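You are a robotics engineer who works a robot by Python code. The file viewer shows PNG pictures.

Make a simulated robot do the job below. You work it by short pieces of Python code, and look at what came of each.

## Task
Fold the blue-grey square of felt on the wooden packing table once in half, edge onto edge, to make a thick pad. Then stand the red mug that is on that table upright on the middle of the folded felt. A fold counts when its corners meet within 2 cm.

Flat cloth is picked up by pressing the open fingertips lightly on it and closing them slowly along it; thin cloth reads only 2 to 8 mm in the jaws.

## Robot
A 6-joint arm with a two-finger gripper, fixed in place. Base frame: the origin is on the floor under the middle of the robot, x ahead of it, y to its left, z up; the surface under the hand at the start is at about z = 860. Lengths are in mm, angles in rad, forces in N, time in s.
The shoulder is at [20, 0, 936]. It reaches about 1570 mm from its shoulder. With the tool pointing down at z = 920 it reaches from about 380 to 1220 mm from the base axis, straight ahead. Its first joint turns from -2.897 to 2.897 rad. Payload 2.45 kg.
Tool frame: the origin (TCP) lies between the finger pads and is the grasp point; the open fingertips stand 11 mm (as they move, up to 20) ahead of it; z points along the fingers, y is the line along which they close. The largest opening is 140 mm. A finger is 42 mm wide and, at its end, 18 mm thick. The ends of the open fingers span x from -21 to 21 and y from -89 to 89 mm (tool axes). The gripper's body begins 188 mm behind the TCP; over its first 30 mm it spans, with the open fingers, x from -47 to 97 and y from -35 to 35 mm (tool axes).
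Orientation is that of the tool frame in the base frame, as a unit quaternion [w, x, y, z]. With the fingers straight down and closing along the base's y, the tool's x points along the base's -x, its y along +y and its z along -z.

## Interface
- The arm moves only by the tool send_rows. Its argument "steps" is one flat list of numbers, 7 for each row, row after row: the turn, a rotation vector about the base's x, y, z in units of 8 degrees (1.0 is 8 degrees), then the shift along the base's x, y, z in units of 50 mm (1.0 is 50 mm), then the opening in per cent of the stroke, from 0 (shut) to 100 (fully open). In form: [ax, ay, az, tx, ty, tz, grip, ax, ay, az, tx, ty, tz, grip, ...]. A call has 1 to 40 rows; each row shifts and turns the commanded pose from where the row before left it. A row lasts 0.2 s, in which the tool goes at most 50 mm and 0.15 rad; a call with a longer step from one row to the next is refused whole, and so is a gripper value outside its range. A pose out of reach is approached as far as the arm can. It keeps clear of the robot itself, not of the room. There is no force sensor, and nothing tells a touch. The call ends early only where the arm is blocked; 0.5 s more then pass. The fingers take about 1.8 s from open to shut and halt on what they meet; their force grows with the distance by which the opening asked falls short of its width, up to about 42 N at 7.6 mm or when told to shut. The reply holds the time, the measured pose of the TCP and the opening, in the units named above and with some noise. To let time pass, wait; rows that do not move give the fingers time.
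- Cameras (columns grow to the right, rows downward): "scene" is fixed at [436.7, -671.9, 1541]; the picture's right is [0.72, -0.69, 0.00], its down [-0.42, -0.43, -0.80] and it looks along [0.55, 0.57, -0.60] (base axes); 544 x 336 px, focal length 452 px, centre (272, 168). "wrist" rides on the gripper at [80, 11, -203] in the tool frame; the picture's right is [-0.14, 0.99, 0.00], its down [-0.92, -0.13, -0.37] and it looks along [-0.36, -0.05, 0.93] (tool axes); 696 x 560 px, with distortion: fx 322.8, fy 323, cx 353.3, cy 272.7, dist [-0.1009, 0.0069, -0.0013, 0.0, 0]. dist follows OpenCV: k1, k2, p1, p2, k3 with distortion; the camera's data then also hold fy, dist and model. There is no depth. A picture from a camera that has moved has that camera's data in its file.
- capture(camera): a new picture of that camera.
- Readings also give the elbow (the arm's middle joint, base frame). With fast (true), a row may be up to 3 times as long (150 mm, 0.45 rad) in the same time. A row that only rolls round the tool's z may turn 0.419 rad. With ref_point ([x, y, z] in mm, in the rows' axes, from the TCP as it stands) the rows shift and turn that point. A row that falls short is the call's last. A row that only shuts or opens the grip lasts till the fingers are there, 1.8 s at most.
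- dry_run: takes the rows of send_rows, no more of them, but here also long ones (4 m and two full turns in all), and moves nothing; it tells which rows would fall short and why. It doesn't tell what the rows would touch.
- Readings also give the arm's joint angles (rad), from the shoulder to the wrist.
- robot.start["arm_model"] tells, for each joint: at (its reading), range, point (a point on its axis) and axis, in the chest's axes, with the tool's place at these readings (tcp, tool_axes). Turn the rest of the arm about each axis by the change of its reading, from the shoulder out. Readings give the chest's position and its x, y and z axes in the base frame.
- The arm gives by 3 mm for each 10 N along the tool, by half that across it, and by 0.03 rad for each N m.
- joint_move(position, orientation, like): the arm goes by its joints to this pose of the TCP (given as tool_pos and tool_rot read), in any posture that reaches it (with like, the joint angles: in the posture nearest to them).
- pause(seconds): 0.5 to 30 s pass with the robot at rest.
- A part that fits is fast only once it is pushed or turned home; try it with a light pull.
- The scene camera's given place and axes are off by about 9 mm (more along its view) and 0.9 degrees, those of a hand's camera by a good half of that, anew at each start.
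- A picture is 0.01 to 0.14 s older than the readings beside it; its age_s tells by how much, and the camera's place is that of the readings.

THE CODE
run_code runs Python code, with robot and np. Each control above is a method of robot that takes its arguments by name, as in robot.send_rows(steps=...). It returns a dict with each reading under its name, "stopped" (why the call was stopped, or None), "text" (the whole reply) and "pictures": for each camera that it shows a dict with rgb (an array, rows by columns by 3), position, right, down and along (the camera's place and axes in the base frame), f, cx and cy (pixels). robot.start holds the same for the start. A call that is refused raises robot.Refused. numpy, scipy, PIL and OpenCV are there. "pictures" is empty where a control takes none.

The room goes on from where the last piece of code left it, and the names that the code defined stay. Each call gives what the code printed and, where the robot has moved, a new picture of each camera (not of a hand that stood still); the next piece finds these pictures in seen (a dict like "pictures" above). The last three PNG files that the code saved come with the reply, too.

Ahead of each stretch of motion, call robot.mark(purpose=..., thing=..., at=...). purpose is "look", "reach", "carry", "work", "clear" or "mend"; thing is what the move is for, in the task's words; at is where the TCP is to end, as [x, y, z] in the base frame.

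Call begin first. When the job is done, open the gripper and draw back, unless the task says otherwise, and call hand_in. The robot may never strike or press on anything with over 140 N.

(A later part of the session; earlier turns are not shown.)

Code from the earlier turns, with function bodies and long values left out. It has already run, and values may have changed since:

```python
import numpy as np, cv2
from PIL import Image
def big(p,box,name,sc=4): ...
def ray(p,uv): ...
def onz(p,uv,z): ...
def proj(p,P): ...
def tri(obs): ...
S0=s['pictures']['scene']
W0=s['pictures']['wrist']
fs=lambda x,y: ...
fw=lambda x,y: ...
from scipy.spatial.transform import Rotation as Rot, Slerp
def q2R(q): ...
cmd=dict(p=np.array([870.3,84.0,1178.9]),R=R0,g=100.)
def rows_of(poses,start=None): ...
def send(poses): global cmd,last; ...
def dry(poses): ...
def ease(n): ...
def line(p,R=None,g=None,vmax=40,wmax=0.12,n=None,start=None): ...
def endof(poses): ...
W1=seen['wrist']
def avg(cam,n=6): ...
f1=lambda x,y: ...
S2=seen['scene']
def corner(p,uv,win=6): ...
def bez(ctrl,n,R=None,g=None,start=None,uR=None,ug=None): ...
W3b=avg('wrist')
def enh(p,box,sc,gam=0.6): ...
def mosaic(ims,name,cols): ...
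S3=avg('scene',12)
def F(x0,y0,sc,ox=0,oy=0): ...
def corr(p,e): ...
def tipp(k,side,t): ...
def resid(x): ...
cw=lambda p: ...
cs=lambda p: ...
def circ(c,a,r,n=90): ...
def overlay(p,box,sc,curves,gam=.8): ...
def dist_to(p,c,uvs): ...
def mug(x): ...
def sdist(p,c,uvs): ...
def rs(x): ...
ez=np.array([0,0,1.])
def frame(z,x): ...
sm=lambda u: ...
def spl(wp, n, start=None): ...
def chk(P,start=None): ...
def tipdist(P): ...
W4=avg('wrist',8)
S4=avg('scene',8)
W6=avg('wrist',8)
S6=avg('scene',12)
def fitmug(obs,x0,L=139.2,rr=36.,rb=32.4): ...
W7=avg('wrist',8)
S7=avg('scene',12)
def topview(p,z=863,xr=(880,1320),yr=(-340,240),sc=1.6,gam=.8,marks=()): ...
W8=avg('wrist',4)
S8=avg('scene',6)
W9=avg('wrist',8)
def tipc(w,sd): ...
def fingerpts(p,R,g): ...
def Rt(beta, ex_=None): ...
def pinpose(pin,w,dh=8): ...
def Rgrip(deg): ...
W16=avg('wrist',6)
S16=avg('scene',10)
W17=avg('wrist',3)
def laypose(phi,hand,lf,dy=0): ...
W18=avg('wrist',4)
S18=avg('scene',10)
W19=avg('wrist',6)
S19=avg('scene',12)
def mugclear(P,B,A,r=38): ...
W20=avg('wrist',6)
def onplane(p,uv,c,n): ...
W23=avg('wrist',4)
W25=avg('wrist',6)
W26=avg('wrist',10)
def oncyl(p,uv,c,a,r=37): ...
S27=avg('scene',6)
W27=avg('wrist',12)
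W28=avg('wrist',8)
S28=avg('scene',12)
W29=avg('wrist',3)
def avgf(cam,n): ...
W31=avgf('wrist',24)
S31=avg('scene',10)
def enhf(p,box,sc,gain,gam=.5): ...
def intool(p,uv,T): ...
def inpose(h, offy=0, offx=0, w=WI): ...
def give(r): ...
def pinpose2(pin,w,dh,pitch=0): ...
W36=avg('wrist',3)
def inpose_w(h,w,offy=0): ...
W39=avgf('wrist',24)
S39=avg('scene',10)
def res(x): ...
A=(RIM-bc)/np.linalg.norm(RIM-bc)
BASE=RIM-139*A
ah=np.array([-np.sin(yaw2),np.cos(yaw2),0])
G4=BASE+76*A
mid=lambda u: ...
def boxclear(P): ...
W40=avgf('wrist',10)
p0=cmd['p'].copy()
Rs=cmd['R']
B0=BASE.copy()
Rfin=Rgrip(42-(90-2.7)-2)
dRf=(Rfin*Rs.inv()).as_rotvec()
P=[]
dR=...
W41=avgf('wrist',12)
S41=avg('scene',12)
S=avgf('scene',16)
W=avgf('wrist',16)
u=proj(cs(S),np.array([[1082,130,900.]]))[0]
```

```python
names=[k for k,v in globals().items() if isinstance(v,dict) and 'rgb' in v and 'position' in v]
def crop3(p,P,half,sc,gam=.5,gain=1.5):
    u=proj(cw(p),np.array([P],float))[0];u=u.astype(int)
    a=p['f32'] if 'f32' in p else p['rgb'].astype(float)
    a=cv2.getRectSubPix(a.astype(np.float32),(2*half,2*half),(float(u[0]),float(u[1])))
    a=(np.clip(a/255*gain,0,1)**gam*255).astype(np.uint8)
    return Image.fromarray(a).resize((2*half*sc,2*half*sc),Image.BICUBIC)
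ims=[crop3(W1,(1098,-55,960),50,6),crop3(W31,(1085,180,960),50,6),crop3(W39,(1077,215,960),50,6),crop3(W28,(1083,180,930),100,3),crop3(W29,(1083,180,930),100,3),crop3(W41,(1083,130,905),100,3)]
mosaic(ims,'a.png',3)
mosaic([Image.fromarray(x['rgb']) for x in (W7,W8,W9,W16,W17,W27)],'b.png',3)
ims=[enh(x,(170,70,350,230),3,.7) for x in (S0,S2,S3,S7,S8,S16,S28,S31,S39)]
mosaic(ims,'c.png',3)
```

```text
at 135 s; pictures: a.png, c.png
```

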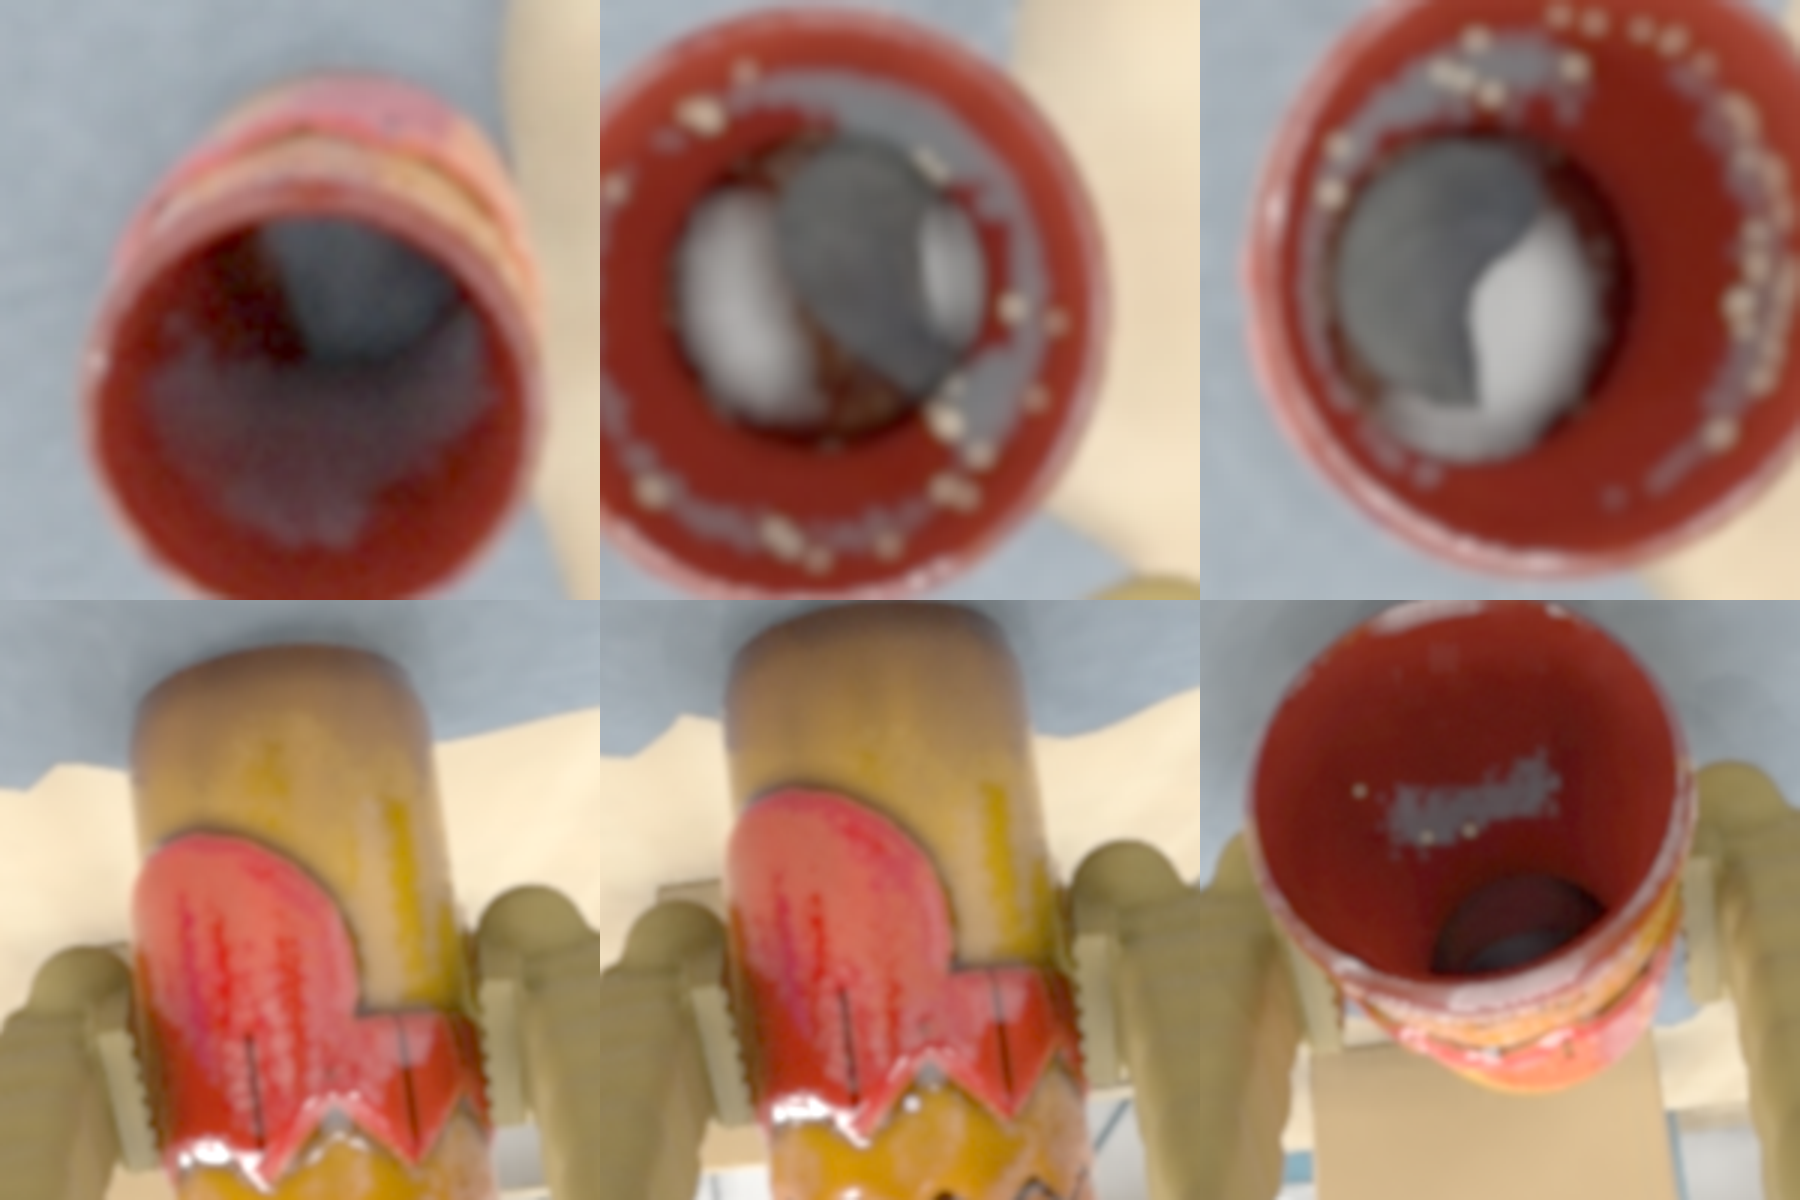

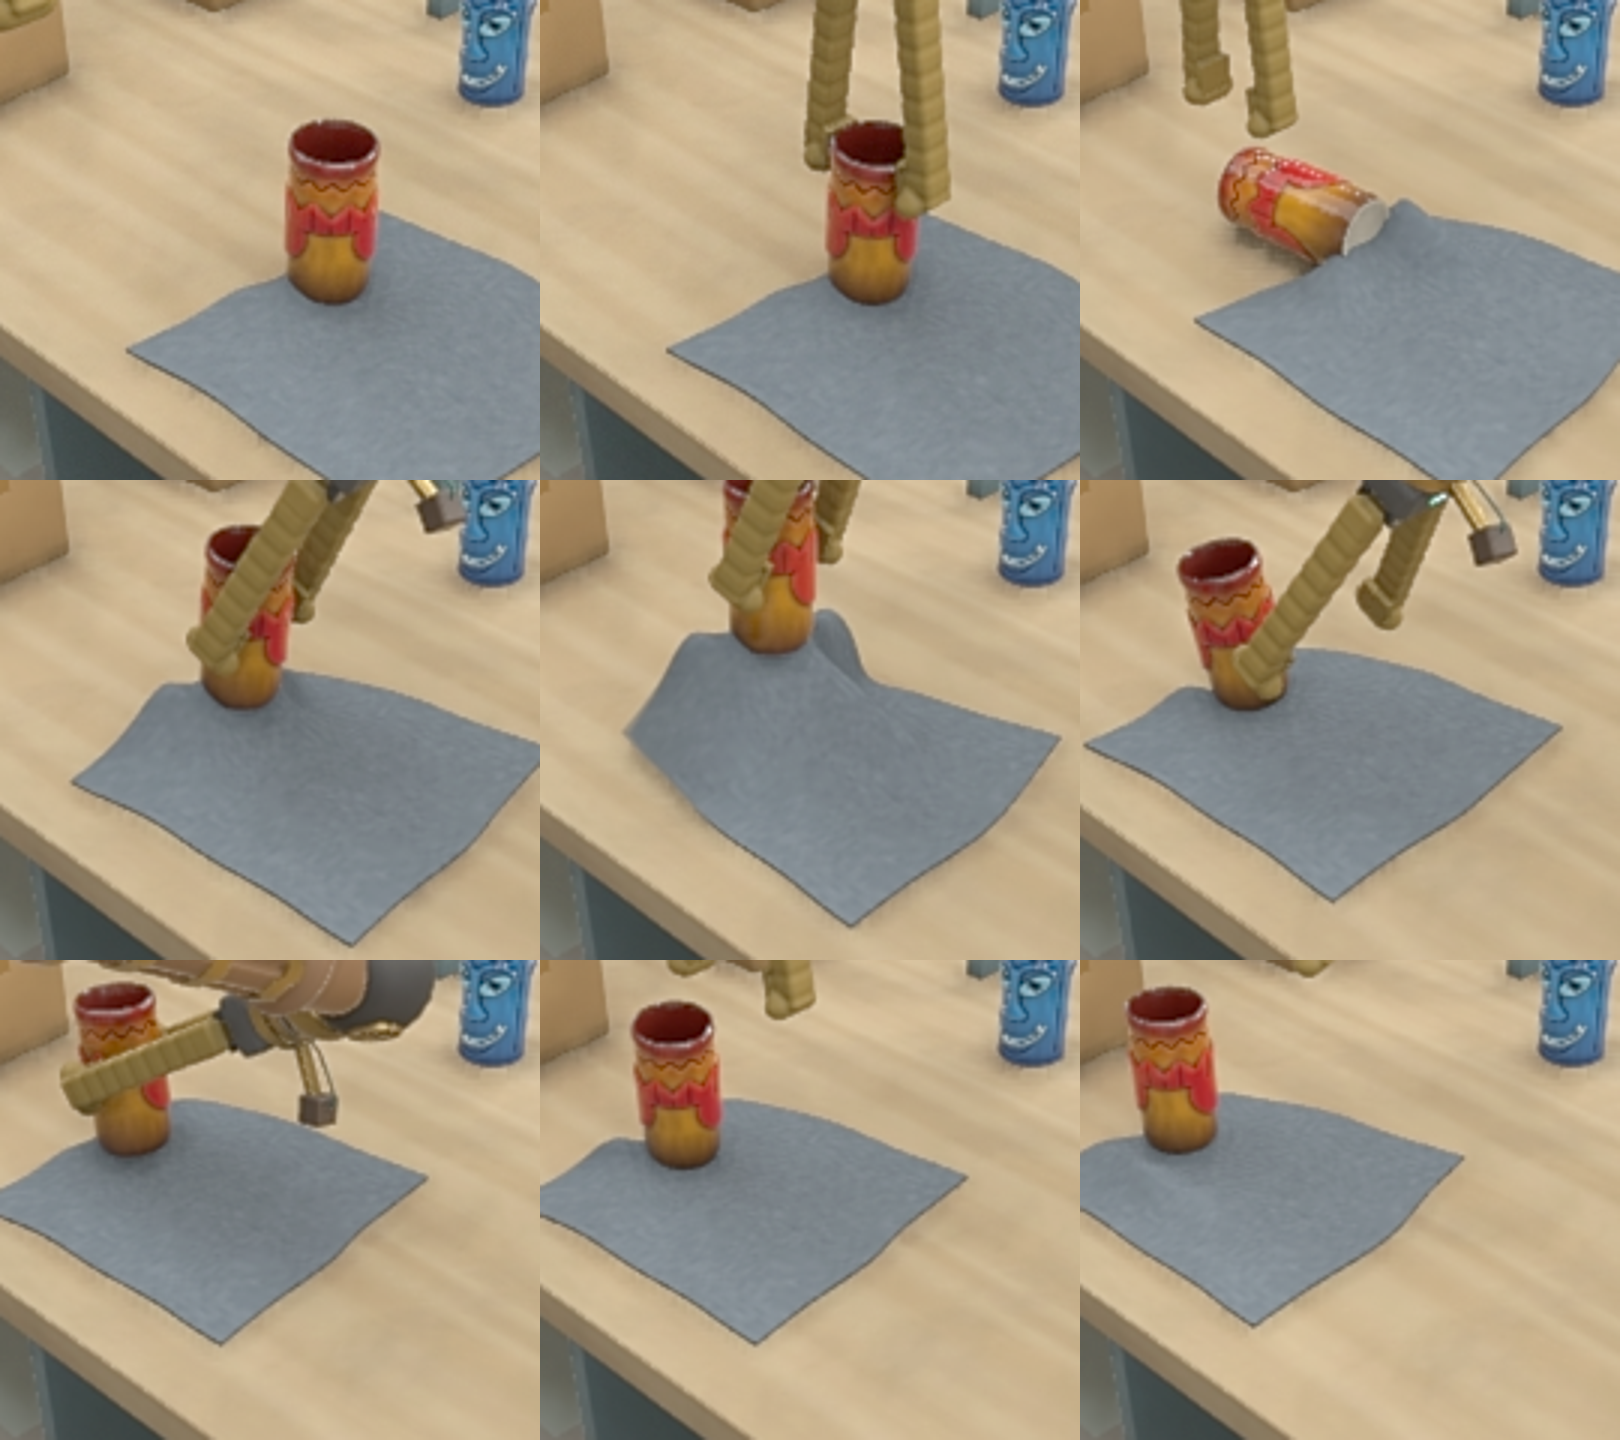

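```python
mosaic([enh(x,(0,0,696,560),1,.7) for x in (W3b,W4,W6,W18,W19,W27)],'a.png',3)
mosaic([enh(x,(0,0,696,560),1,.7) for x in (W20,W23,W25,W26,W36,W40)],'c.png',3)
ims=[enh(x,(170,80,290,190),5,.7) for x in (S3,S4,S6,S18,S19,S27)]
mosaic(ims,'d.png',3)
```

```text
at 135 s; pictures: d.png
```

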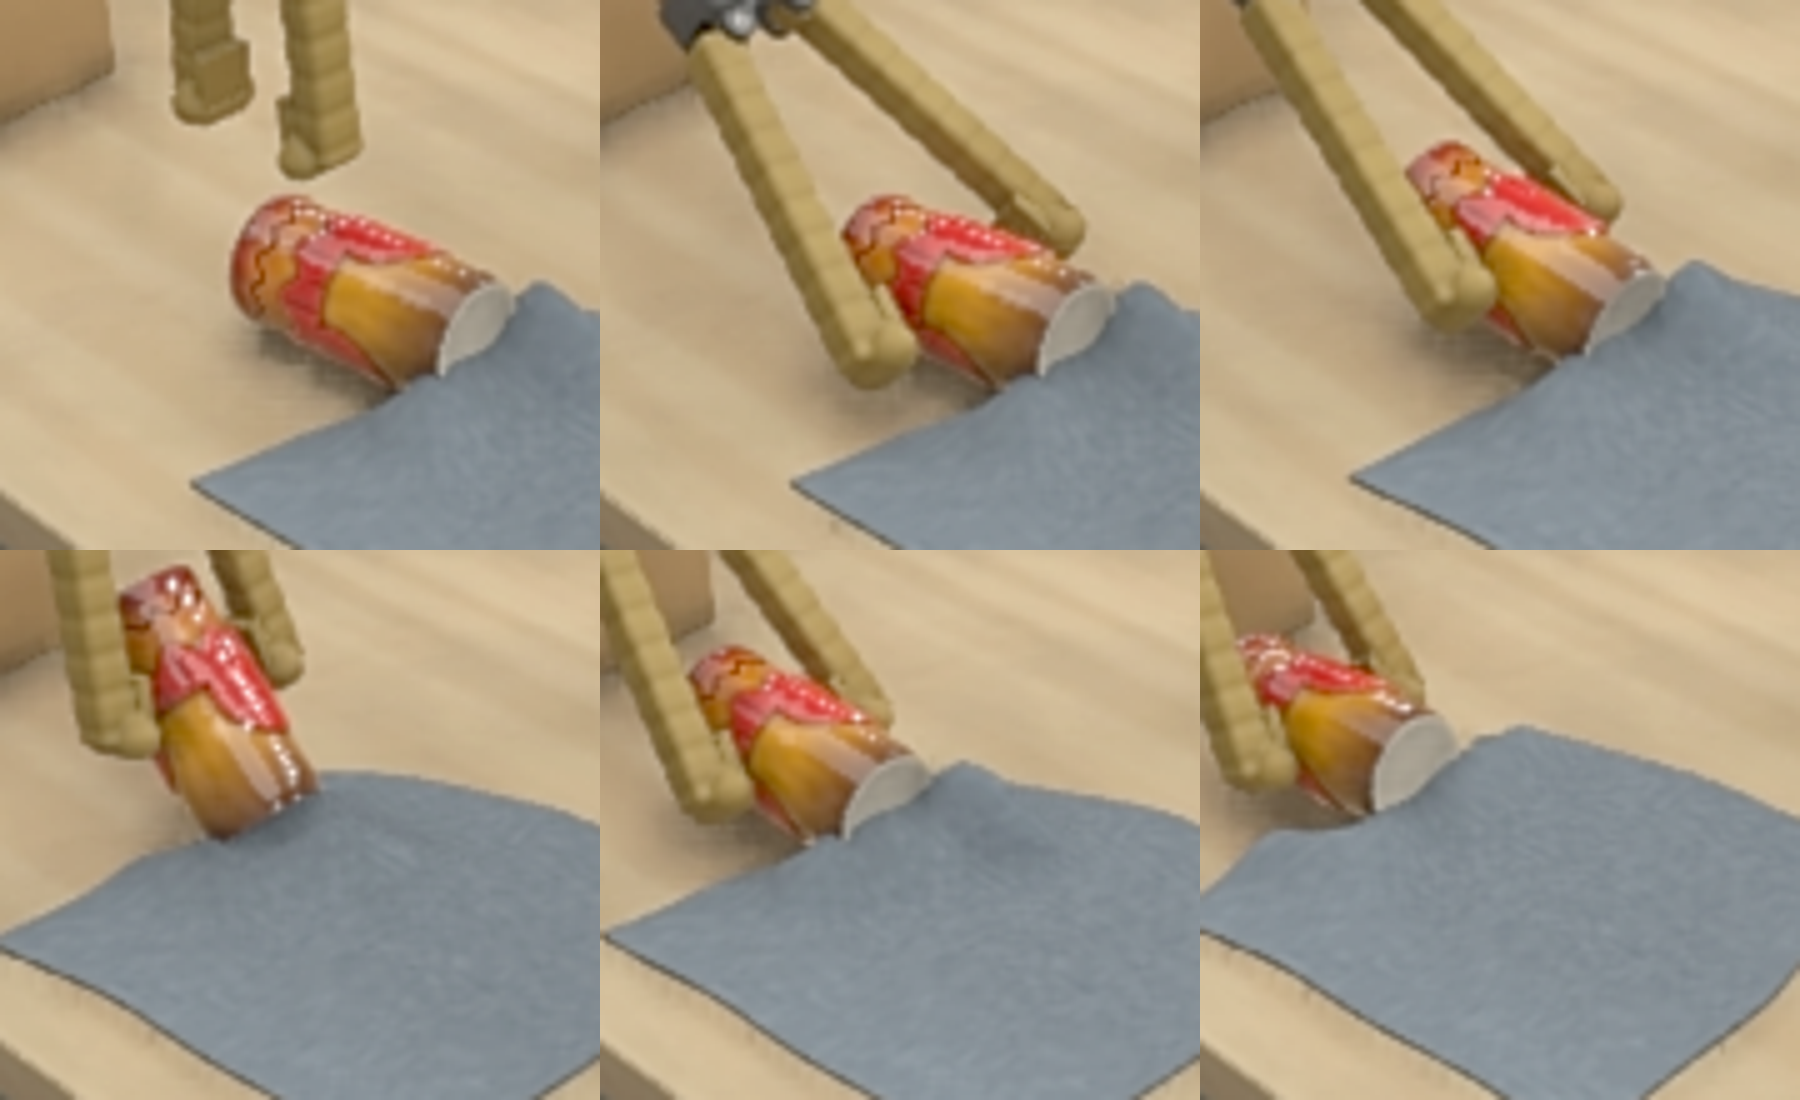

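View a.png

```text
The path a.png is not an absolute path, it should start with `/`. Maybe you meant /a.png?
```

```python
import os;print(os.getcwd())
mosaic([enh(x,(0,0,696,560),1,.7) for x in (W3b,W4,W6,W18,W19,W27)],'e1.png',3)
mosaic([enh(x,(0,0,696,560),1,.7) for x in (W20,W23,W25,W26,W36,W40)],'e2.png',3)
```

```text
/workdir/runs/start0
at 135 s; pictures: none, as the robot has not moved
```

View /workdir/runs/start0/e1.png

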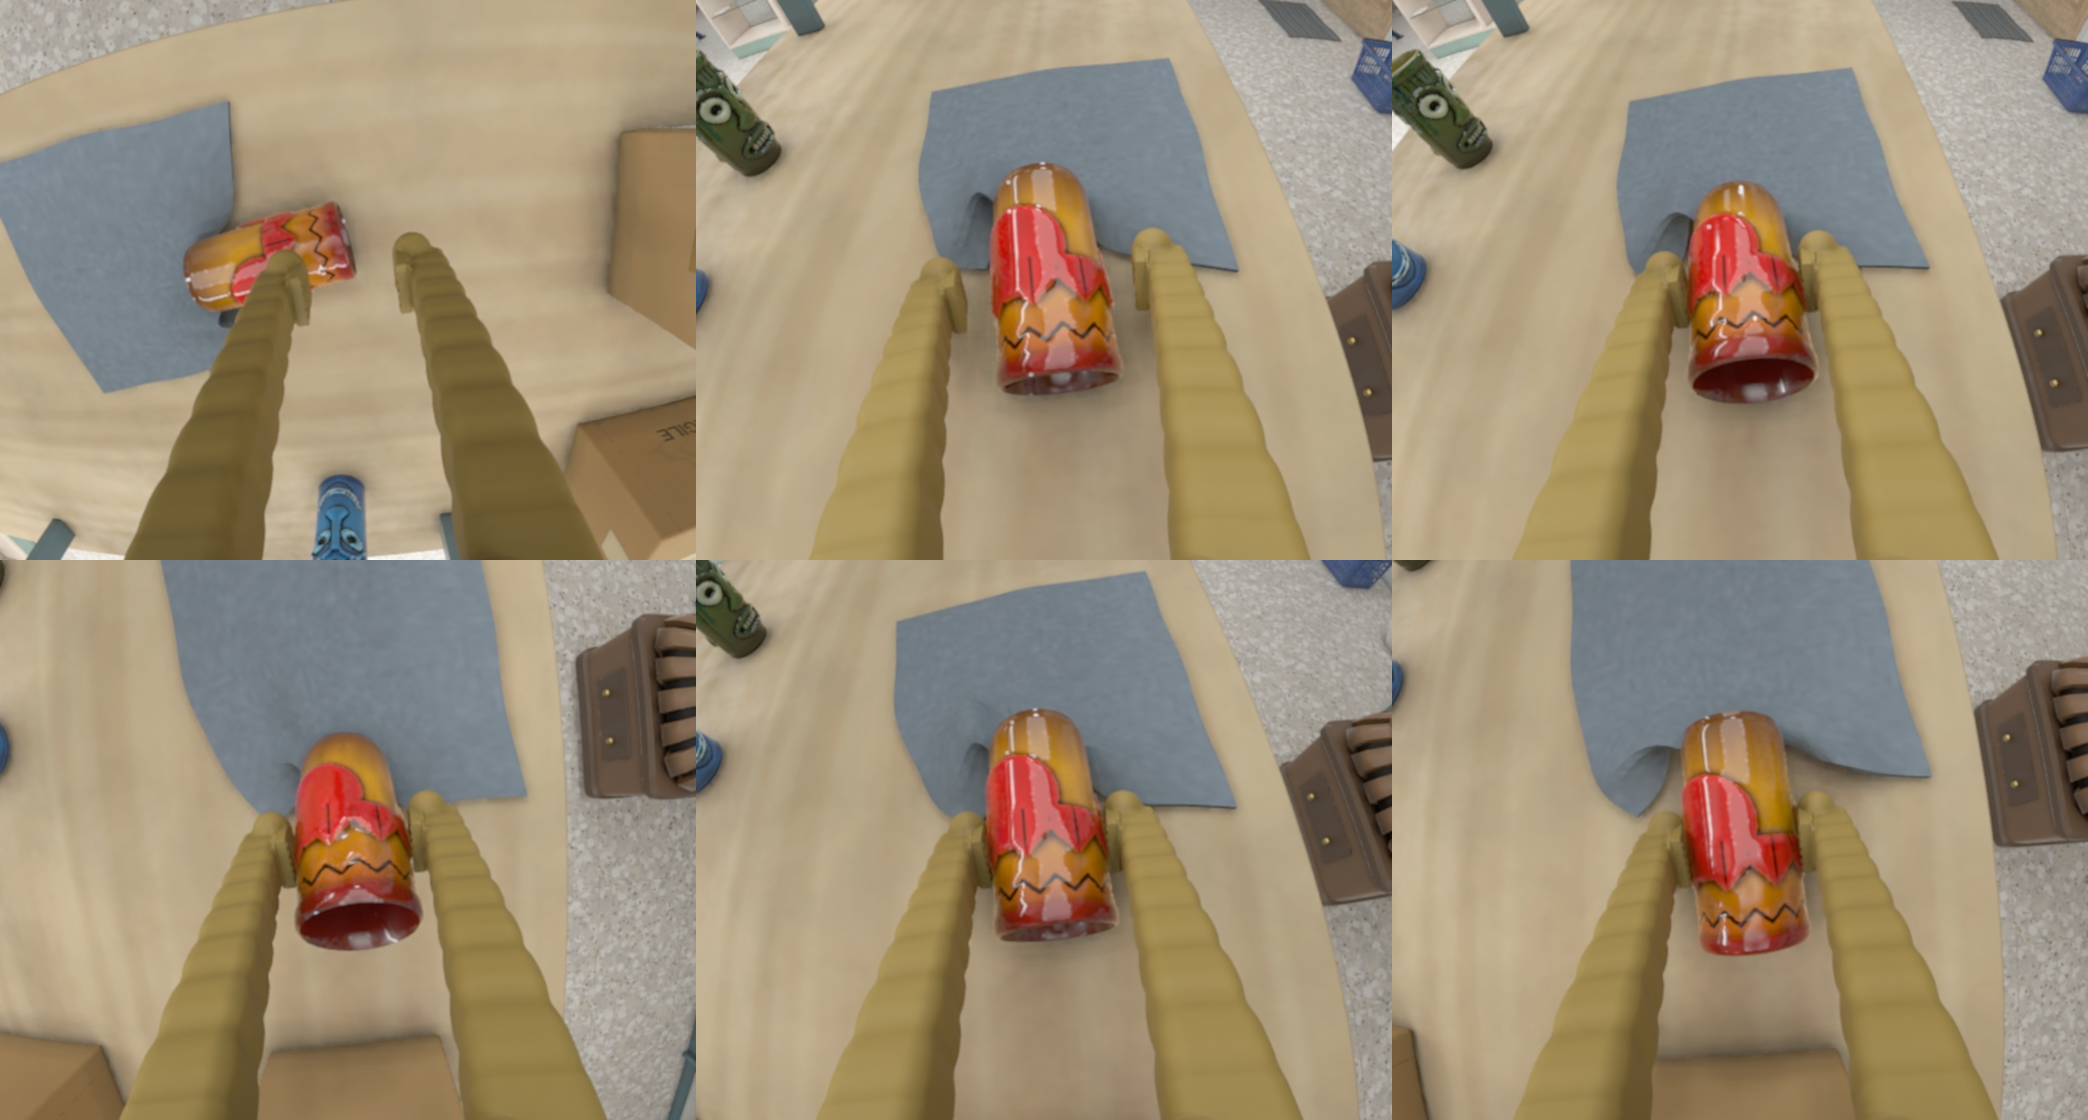

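View /workdir/runs/start0/e2.png

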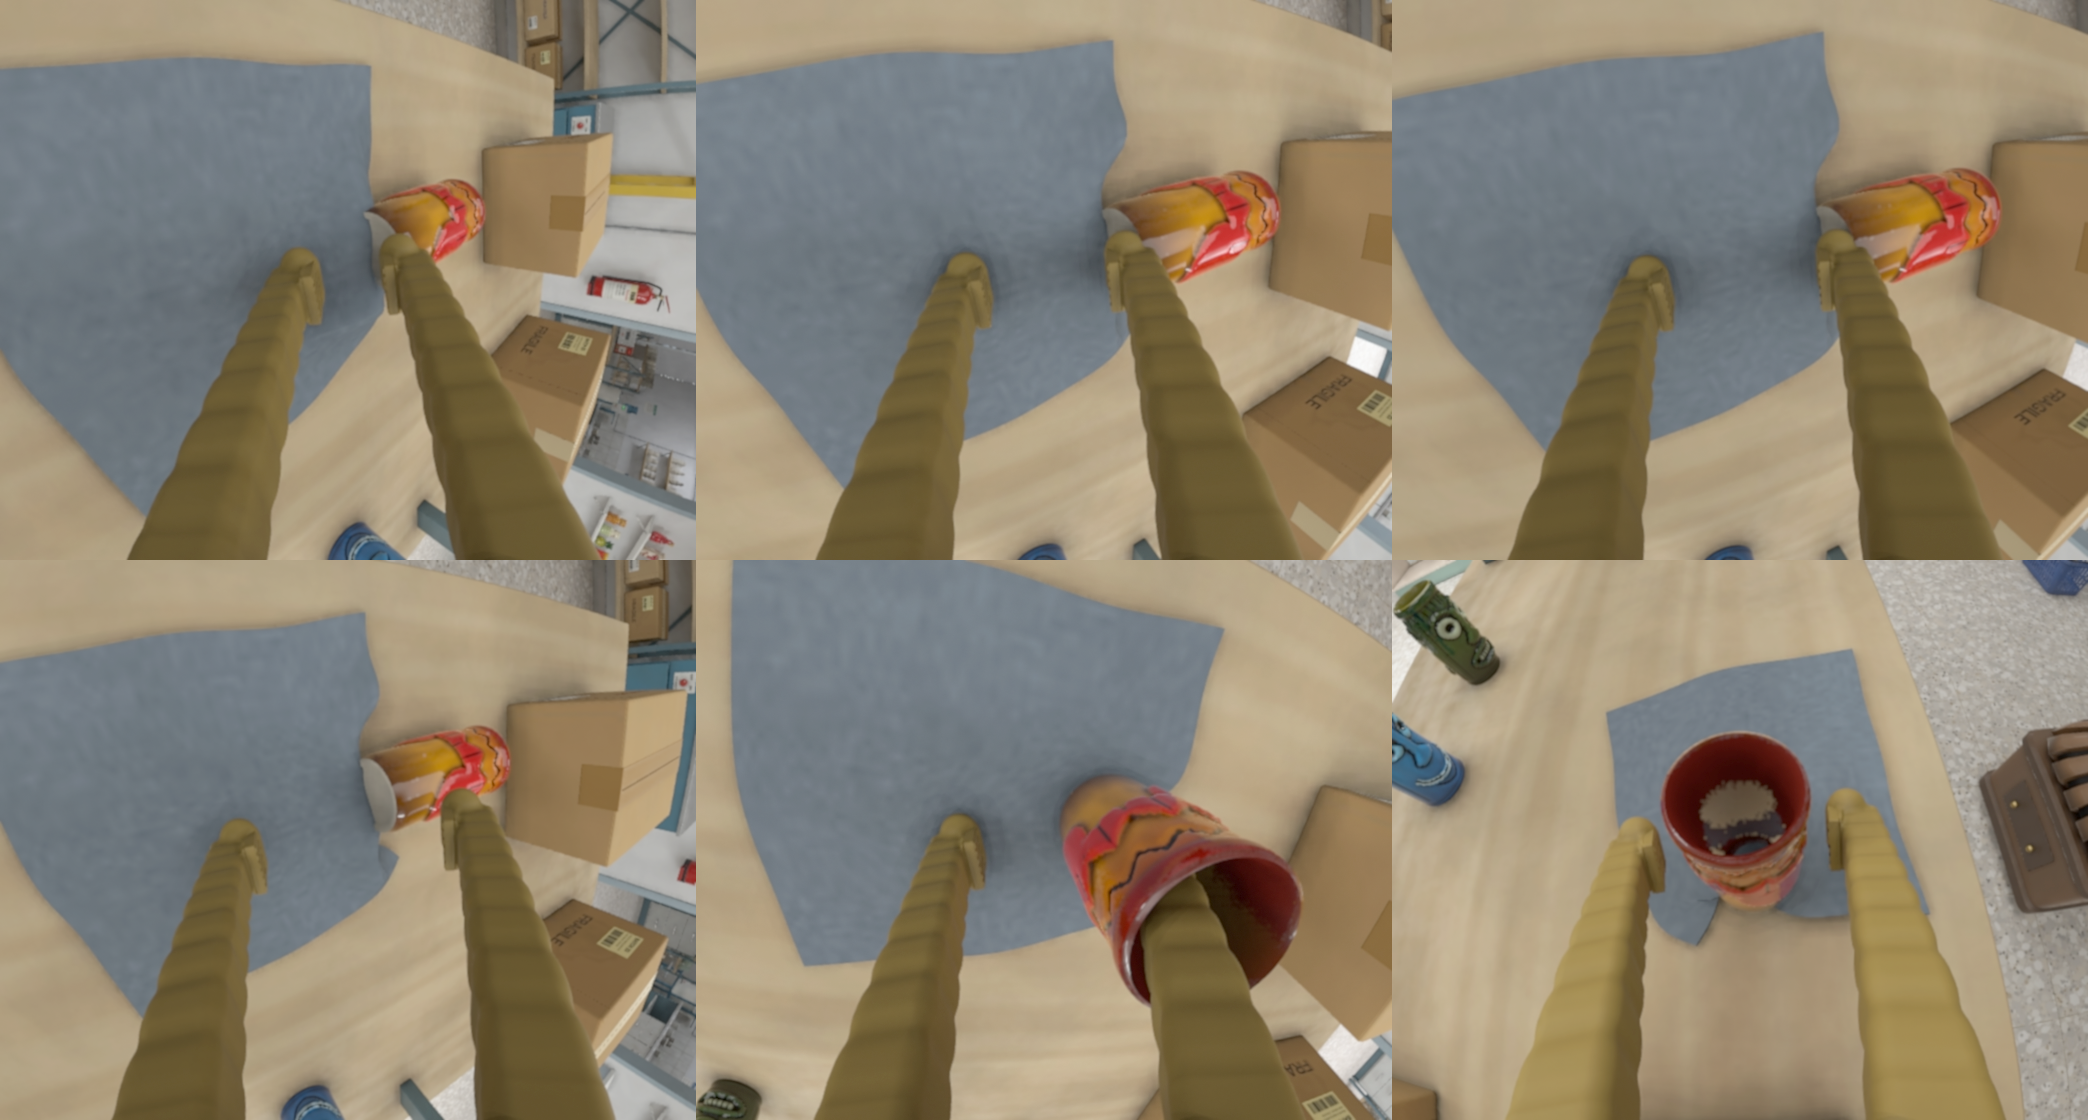

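```python
ims=[topview(cs(S0),863,(880,1320),(-380,100),1.5),topview(cw(W0),863,(880,1320),(-380,100),1.5),topview(cw(W1),863,(880,1320),(-380,100),1.5),
topview(cs(S39),863,(880,1320),(-120,360),1.5),topview(cw(W39),863,(880,1320),(-120,360),1.5),topview(cw(W40),863,(880,1320),(-120,360),1.5)]
mosaic(ims,'f1.png',3)
```

```text
at 135 s; pictures: none, as the robot has not moved
```

View /workdir/runs/start0/f1.png

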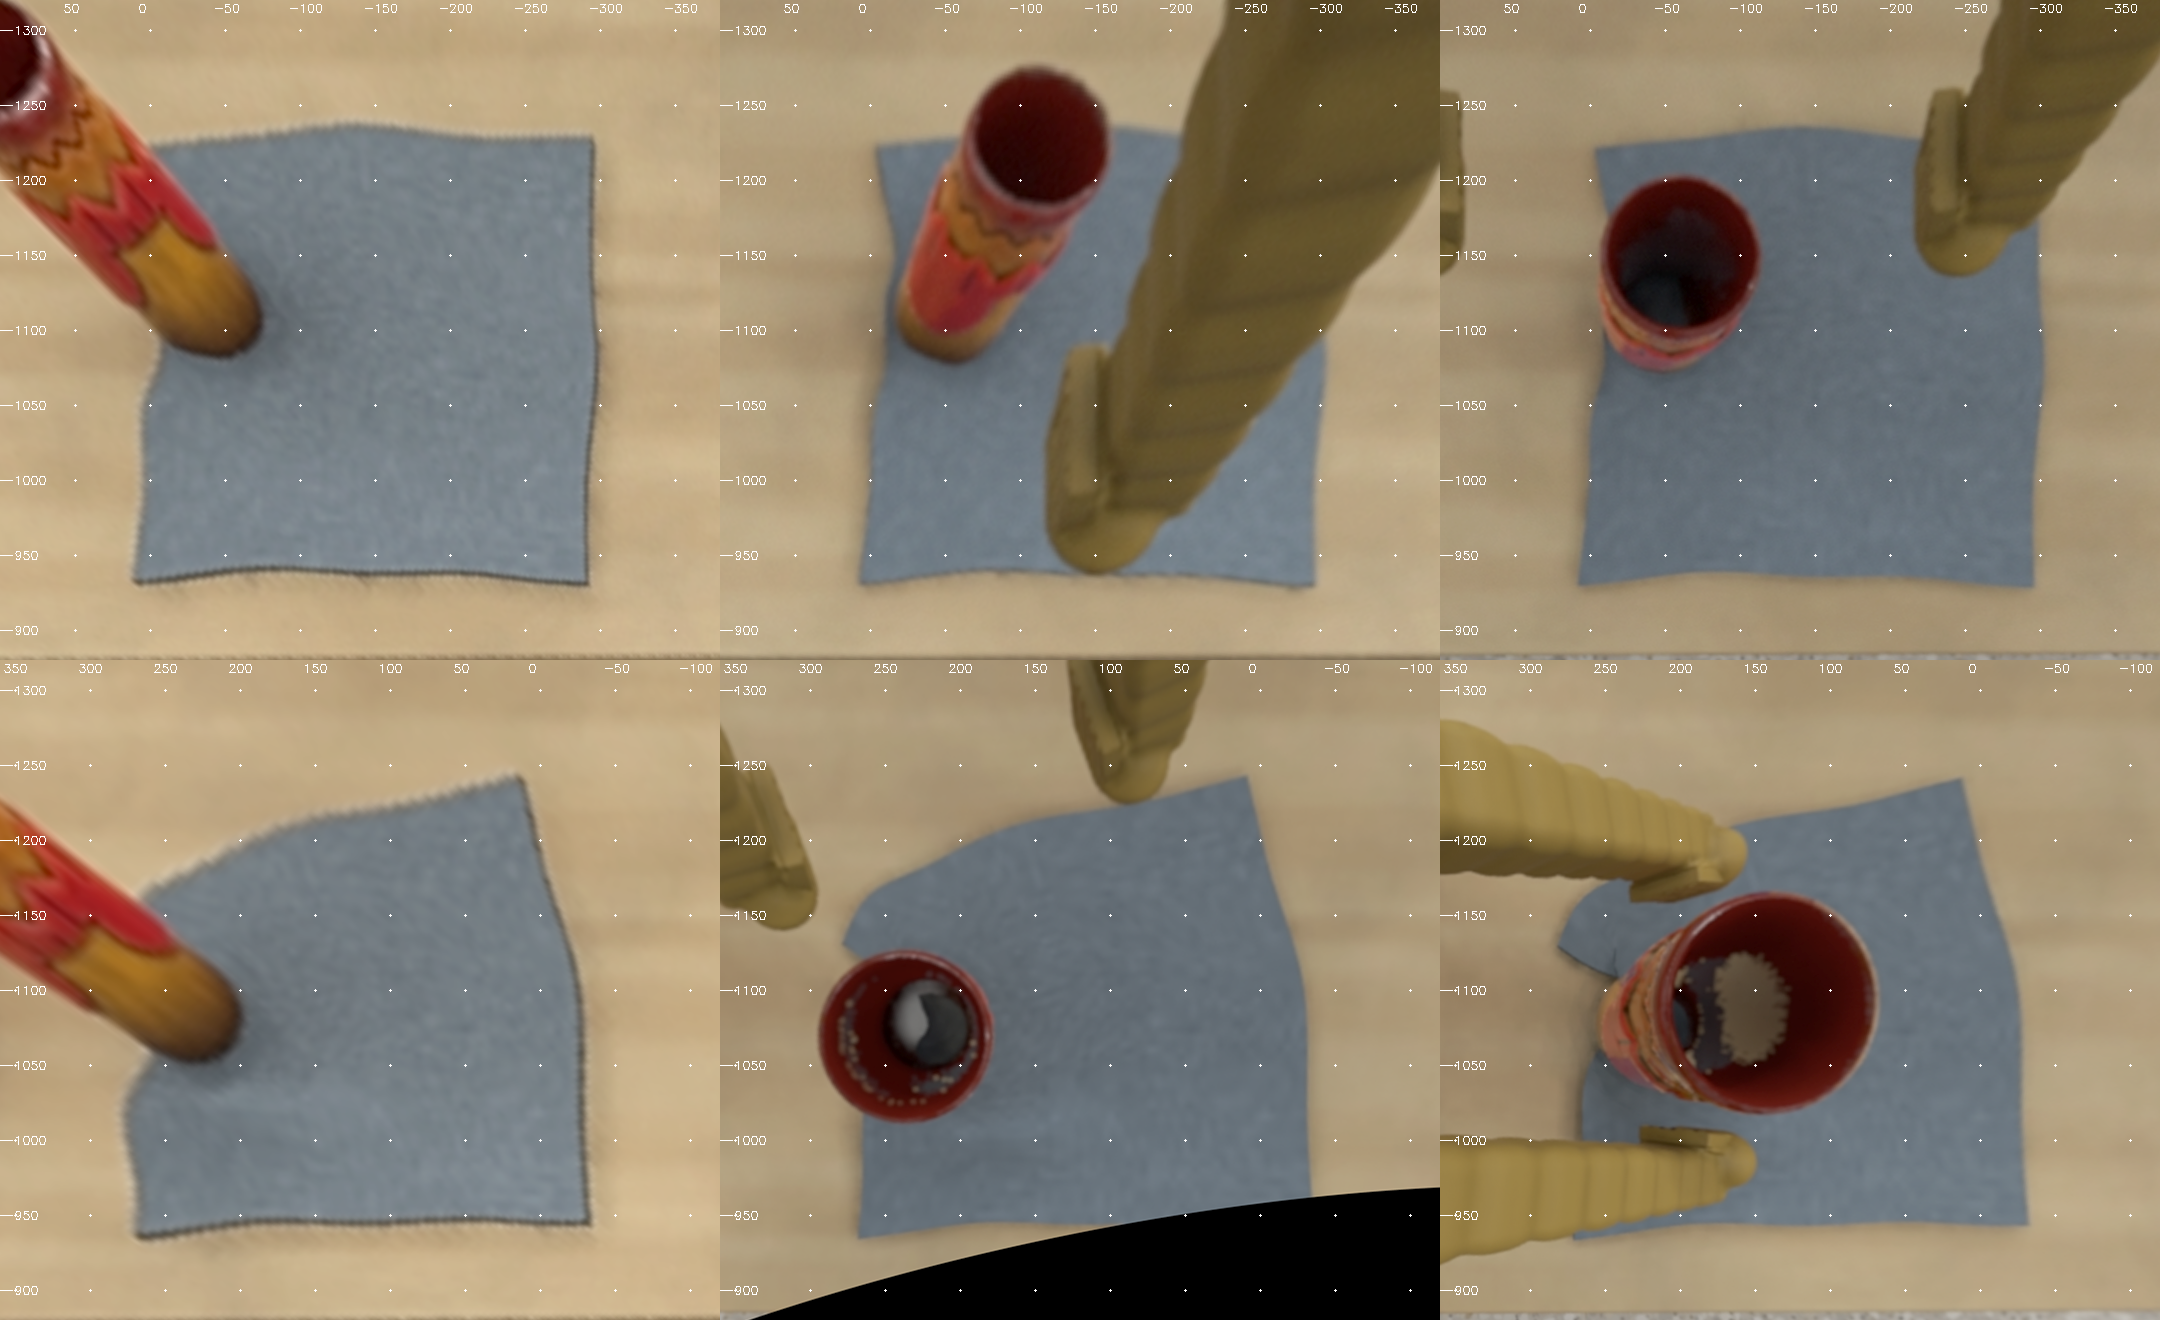

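```python
def gripang(R):
    z=R.apply([0,0,1]);return np.degrees(np.arctan2(-z@ah,-z@ez))
print(gripang(cmd['R']),ah)
B0=np.array([1078,203,908.])
P=[]
n=18
for u in ease(n):
    th=np.radians(90*u)
    A=-np.cos(th)*ah+np.sin(th)*ez   # base->mouth
    zlow=872.4+4*np.sin(np.pi*u)-1.5*u**3
    yb=202.2-12*u**2
    Bc=np.array([1078.0+0.6*u**2,yb,zlow+33*np.cos(th)])
    P.append((Bc+76*A,Rgrip(-47+90*u),0))
chk(P);print(np.round(P[0][0],1),np.round(P[-1][0],1),boxclear(P))
r=dry(P)
```

```text
-47.300000000000026 [-0.1  1.   0. ]
rows 18 max mm 8.1 max rad 0.136
[1082.   126.3  906.4] [1078.6  190.2  946.9] [269.9 269.8 269.6 268.9 267.7 265.8 262.9 259.2 254.6 232.1 202.5 173.3
 145.8 121.4 101.3  86.3  77.2  74.1]
every row is in reach
at 135 s; pictures: scene, wrist
```

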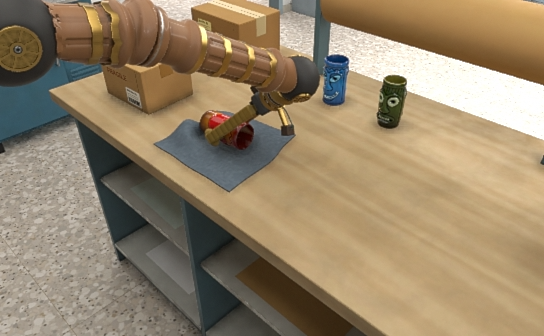

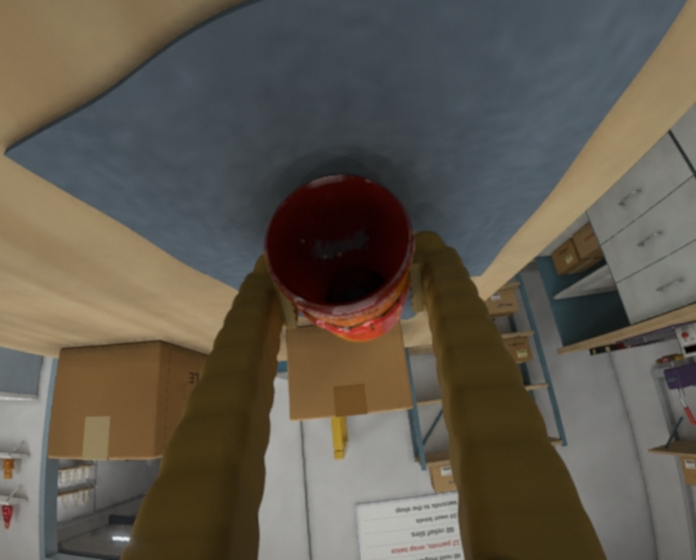

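```python
P=[]
for u in ease(18):
    th=np.radians(-2+92*u)
    A=-np.cos(th)*ah+np.sin(th)*ez
    zlow=872.4+4*np.sin(np.pi*u)-1.5*u**3
    Bc=np.array([1078.0+0.6*u**2,202.2-12*u**2,zlow+33*np.cos(th)+2.6*(1-u)])
    P.append((Bc+76*A,Rgrip(-47.3+92*u),0))
chk(P)
robot.mark(purpose='mend',thing='red mug',at=[float(v) for v in P[-1][0]])
r=send(P);print(give(r))
W42=avgf('wrist',6);S42=avgf('scene',10)
enh(S42,(150,60,330,200),6,.7).save('g1.png')
```

```text
rows 18 max mm 8.2 max rad 0.139
t 138.7 pos [1078.0, 189.4, 948.4] cmd [1078.6  190.2  946.9] rot err deg [ 0.2 -0.3 -0.1] w 76.7 stopped None
0.5263423315889943
at 139 s; pictures: scene, wrist, g1.png
```

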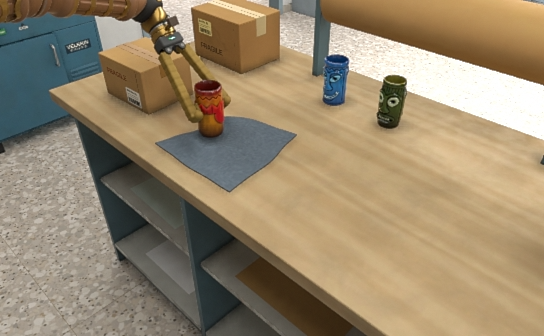

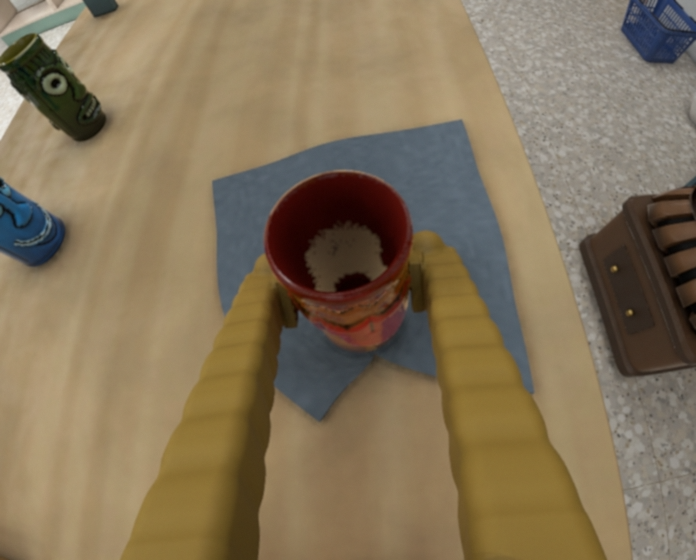

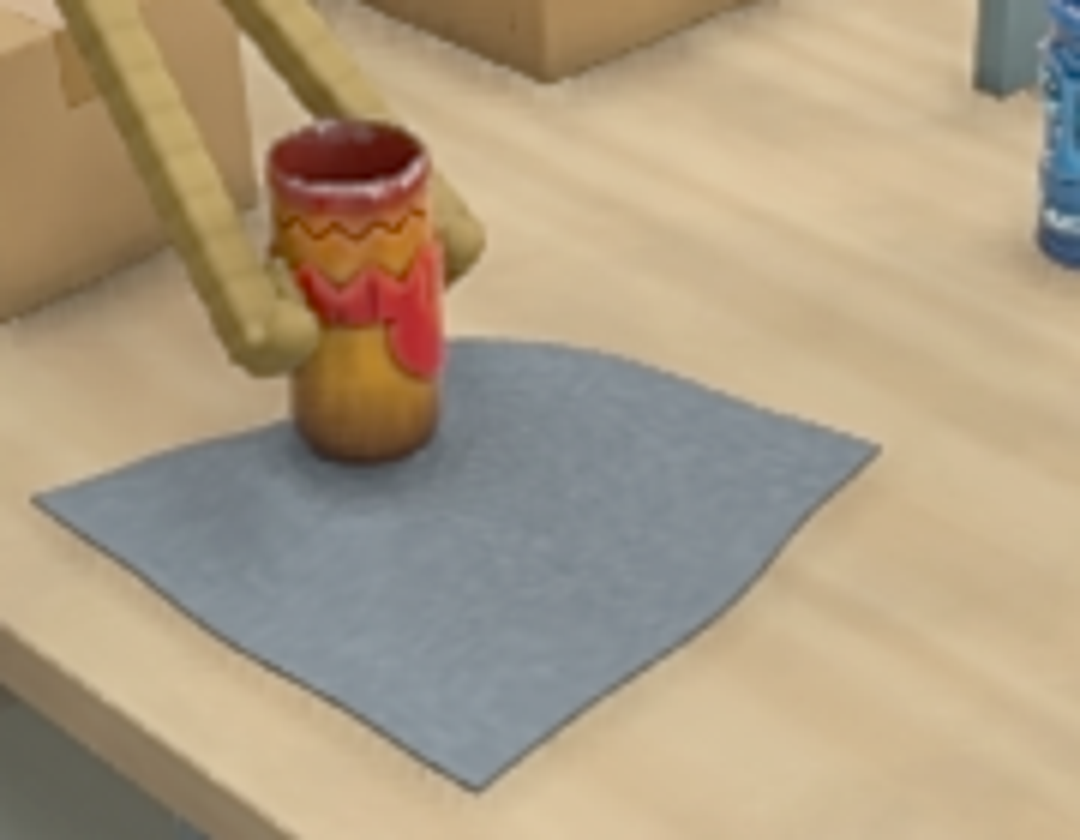

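```python
C=cw(W42);CS_=cs(S42)
mosaic([topview(C,864,(880,1320),(-120,360),2),topview(CS_,864,(880,1320),(-120,360),2)],'g2.png',2)
enhf(W42,(250,280,560,440),6,1.6,.7).save('g3.png')
for nm,uv in dict(FL=(320,420),V=(375,359),NL=(533,390),NR=(463,121),FR=(213,181)).items(): print(nm,onz(C,np.array([uv],float),864))
```

```text
Traceback (most recent call last):
  File "code82", line 5, in <module>
    for nm,uv in dict(FL=(320,420),V=(375,359),NL=(533,390),NR=(463,121),FR=(213,181)).items(): print(nm,onz(C,np.array([uv],float),864))
                                                                                                         ~~~^^^^^^^^^^^^^^^^^^^^^^^^^^^^
  File "code2", line 12, in onz
    o,d=ray(p,uv); return o+d*(z-o[2])/d[2]
        ~~~^^^^^^
  File "code2", line 3, in ray
    u,v=uv
    ^^^
ValueError: not enough values to unpack (expected 2, got 1)
at 139 s; pictures: g2.png, g3.png
```

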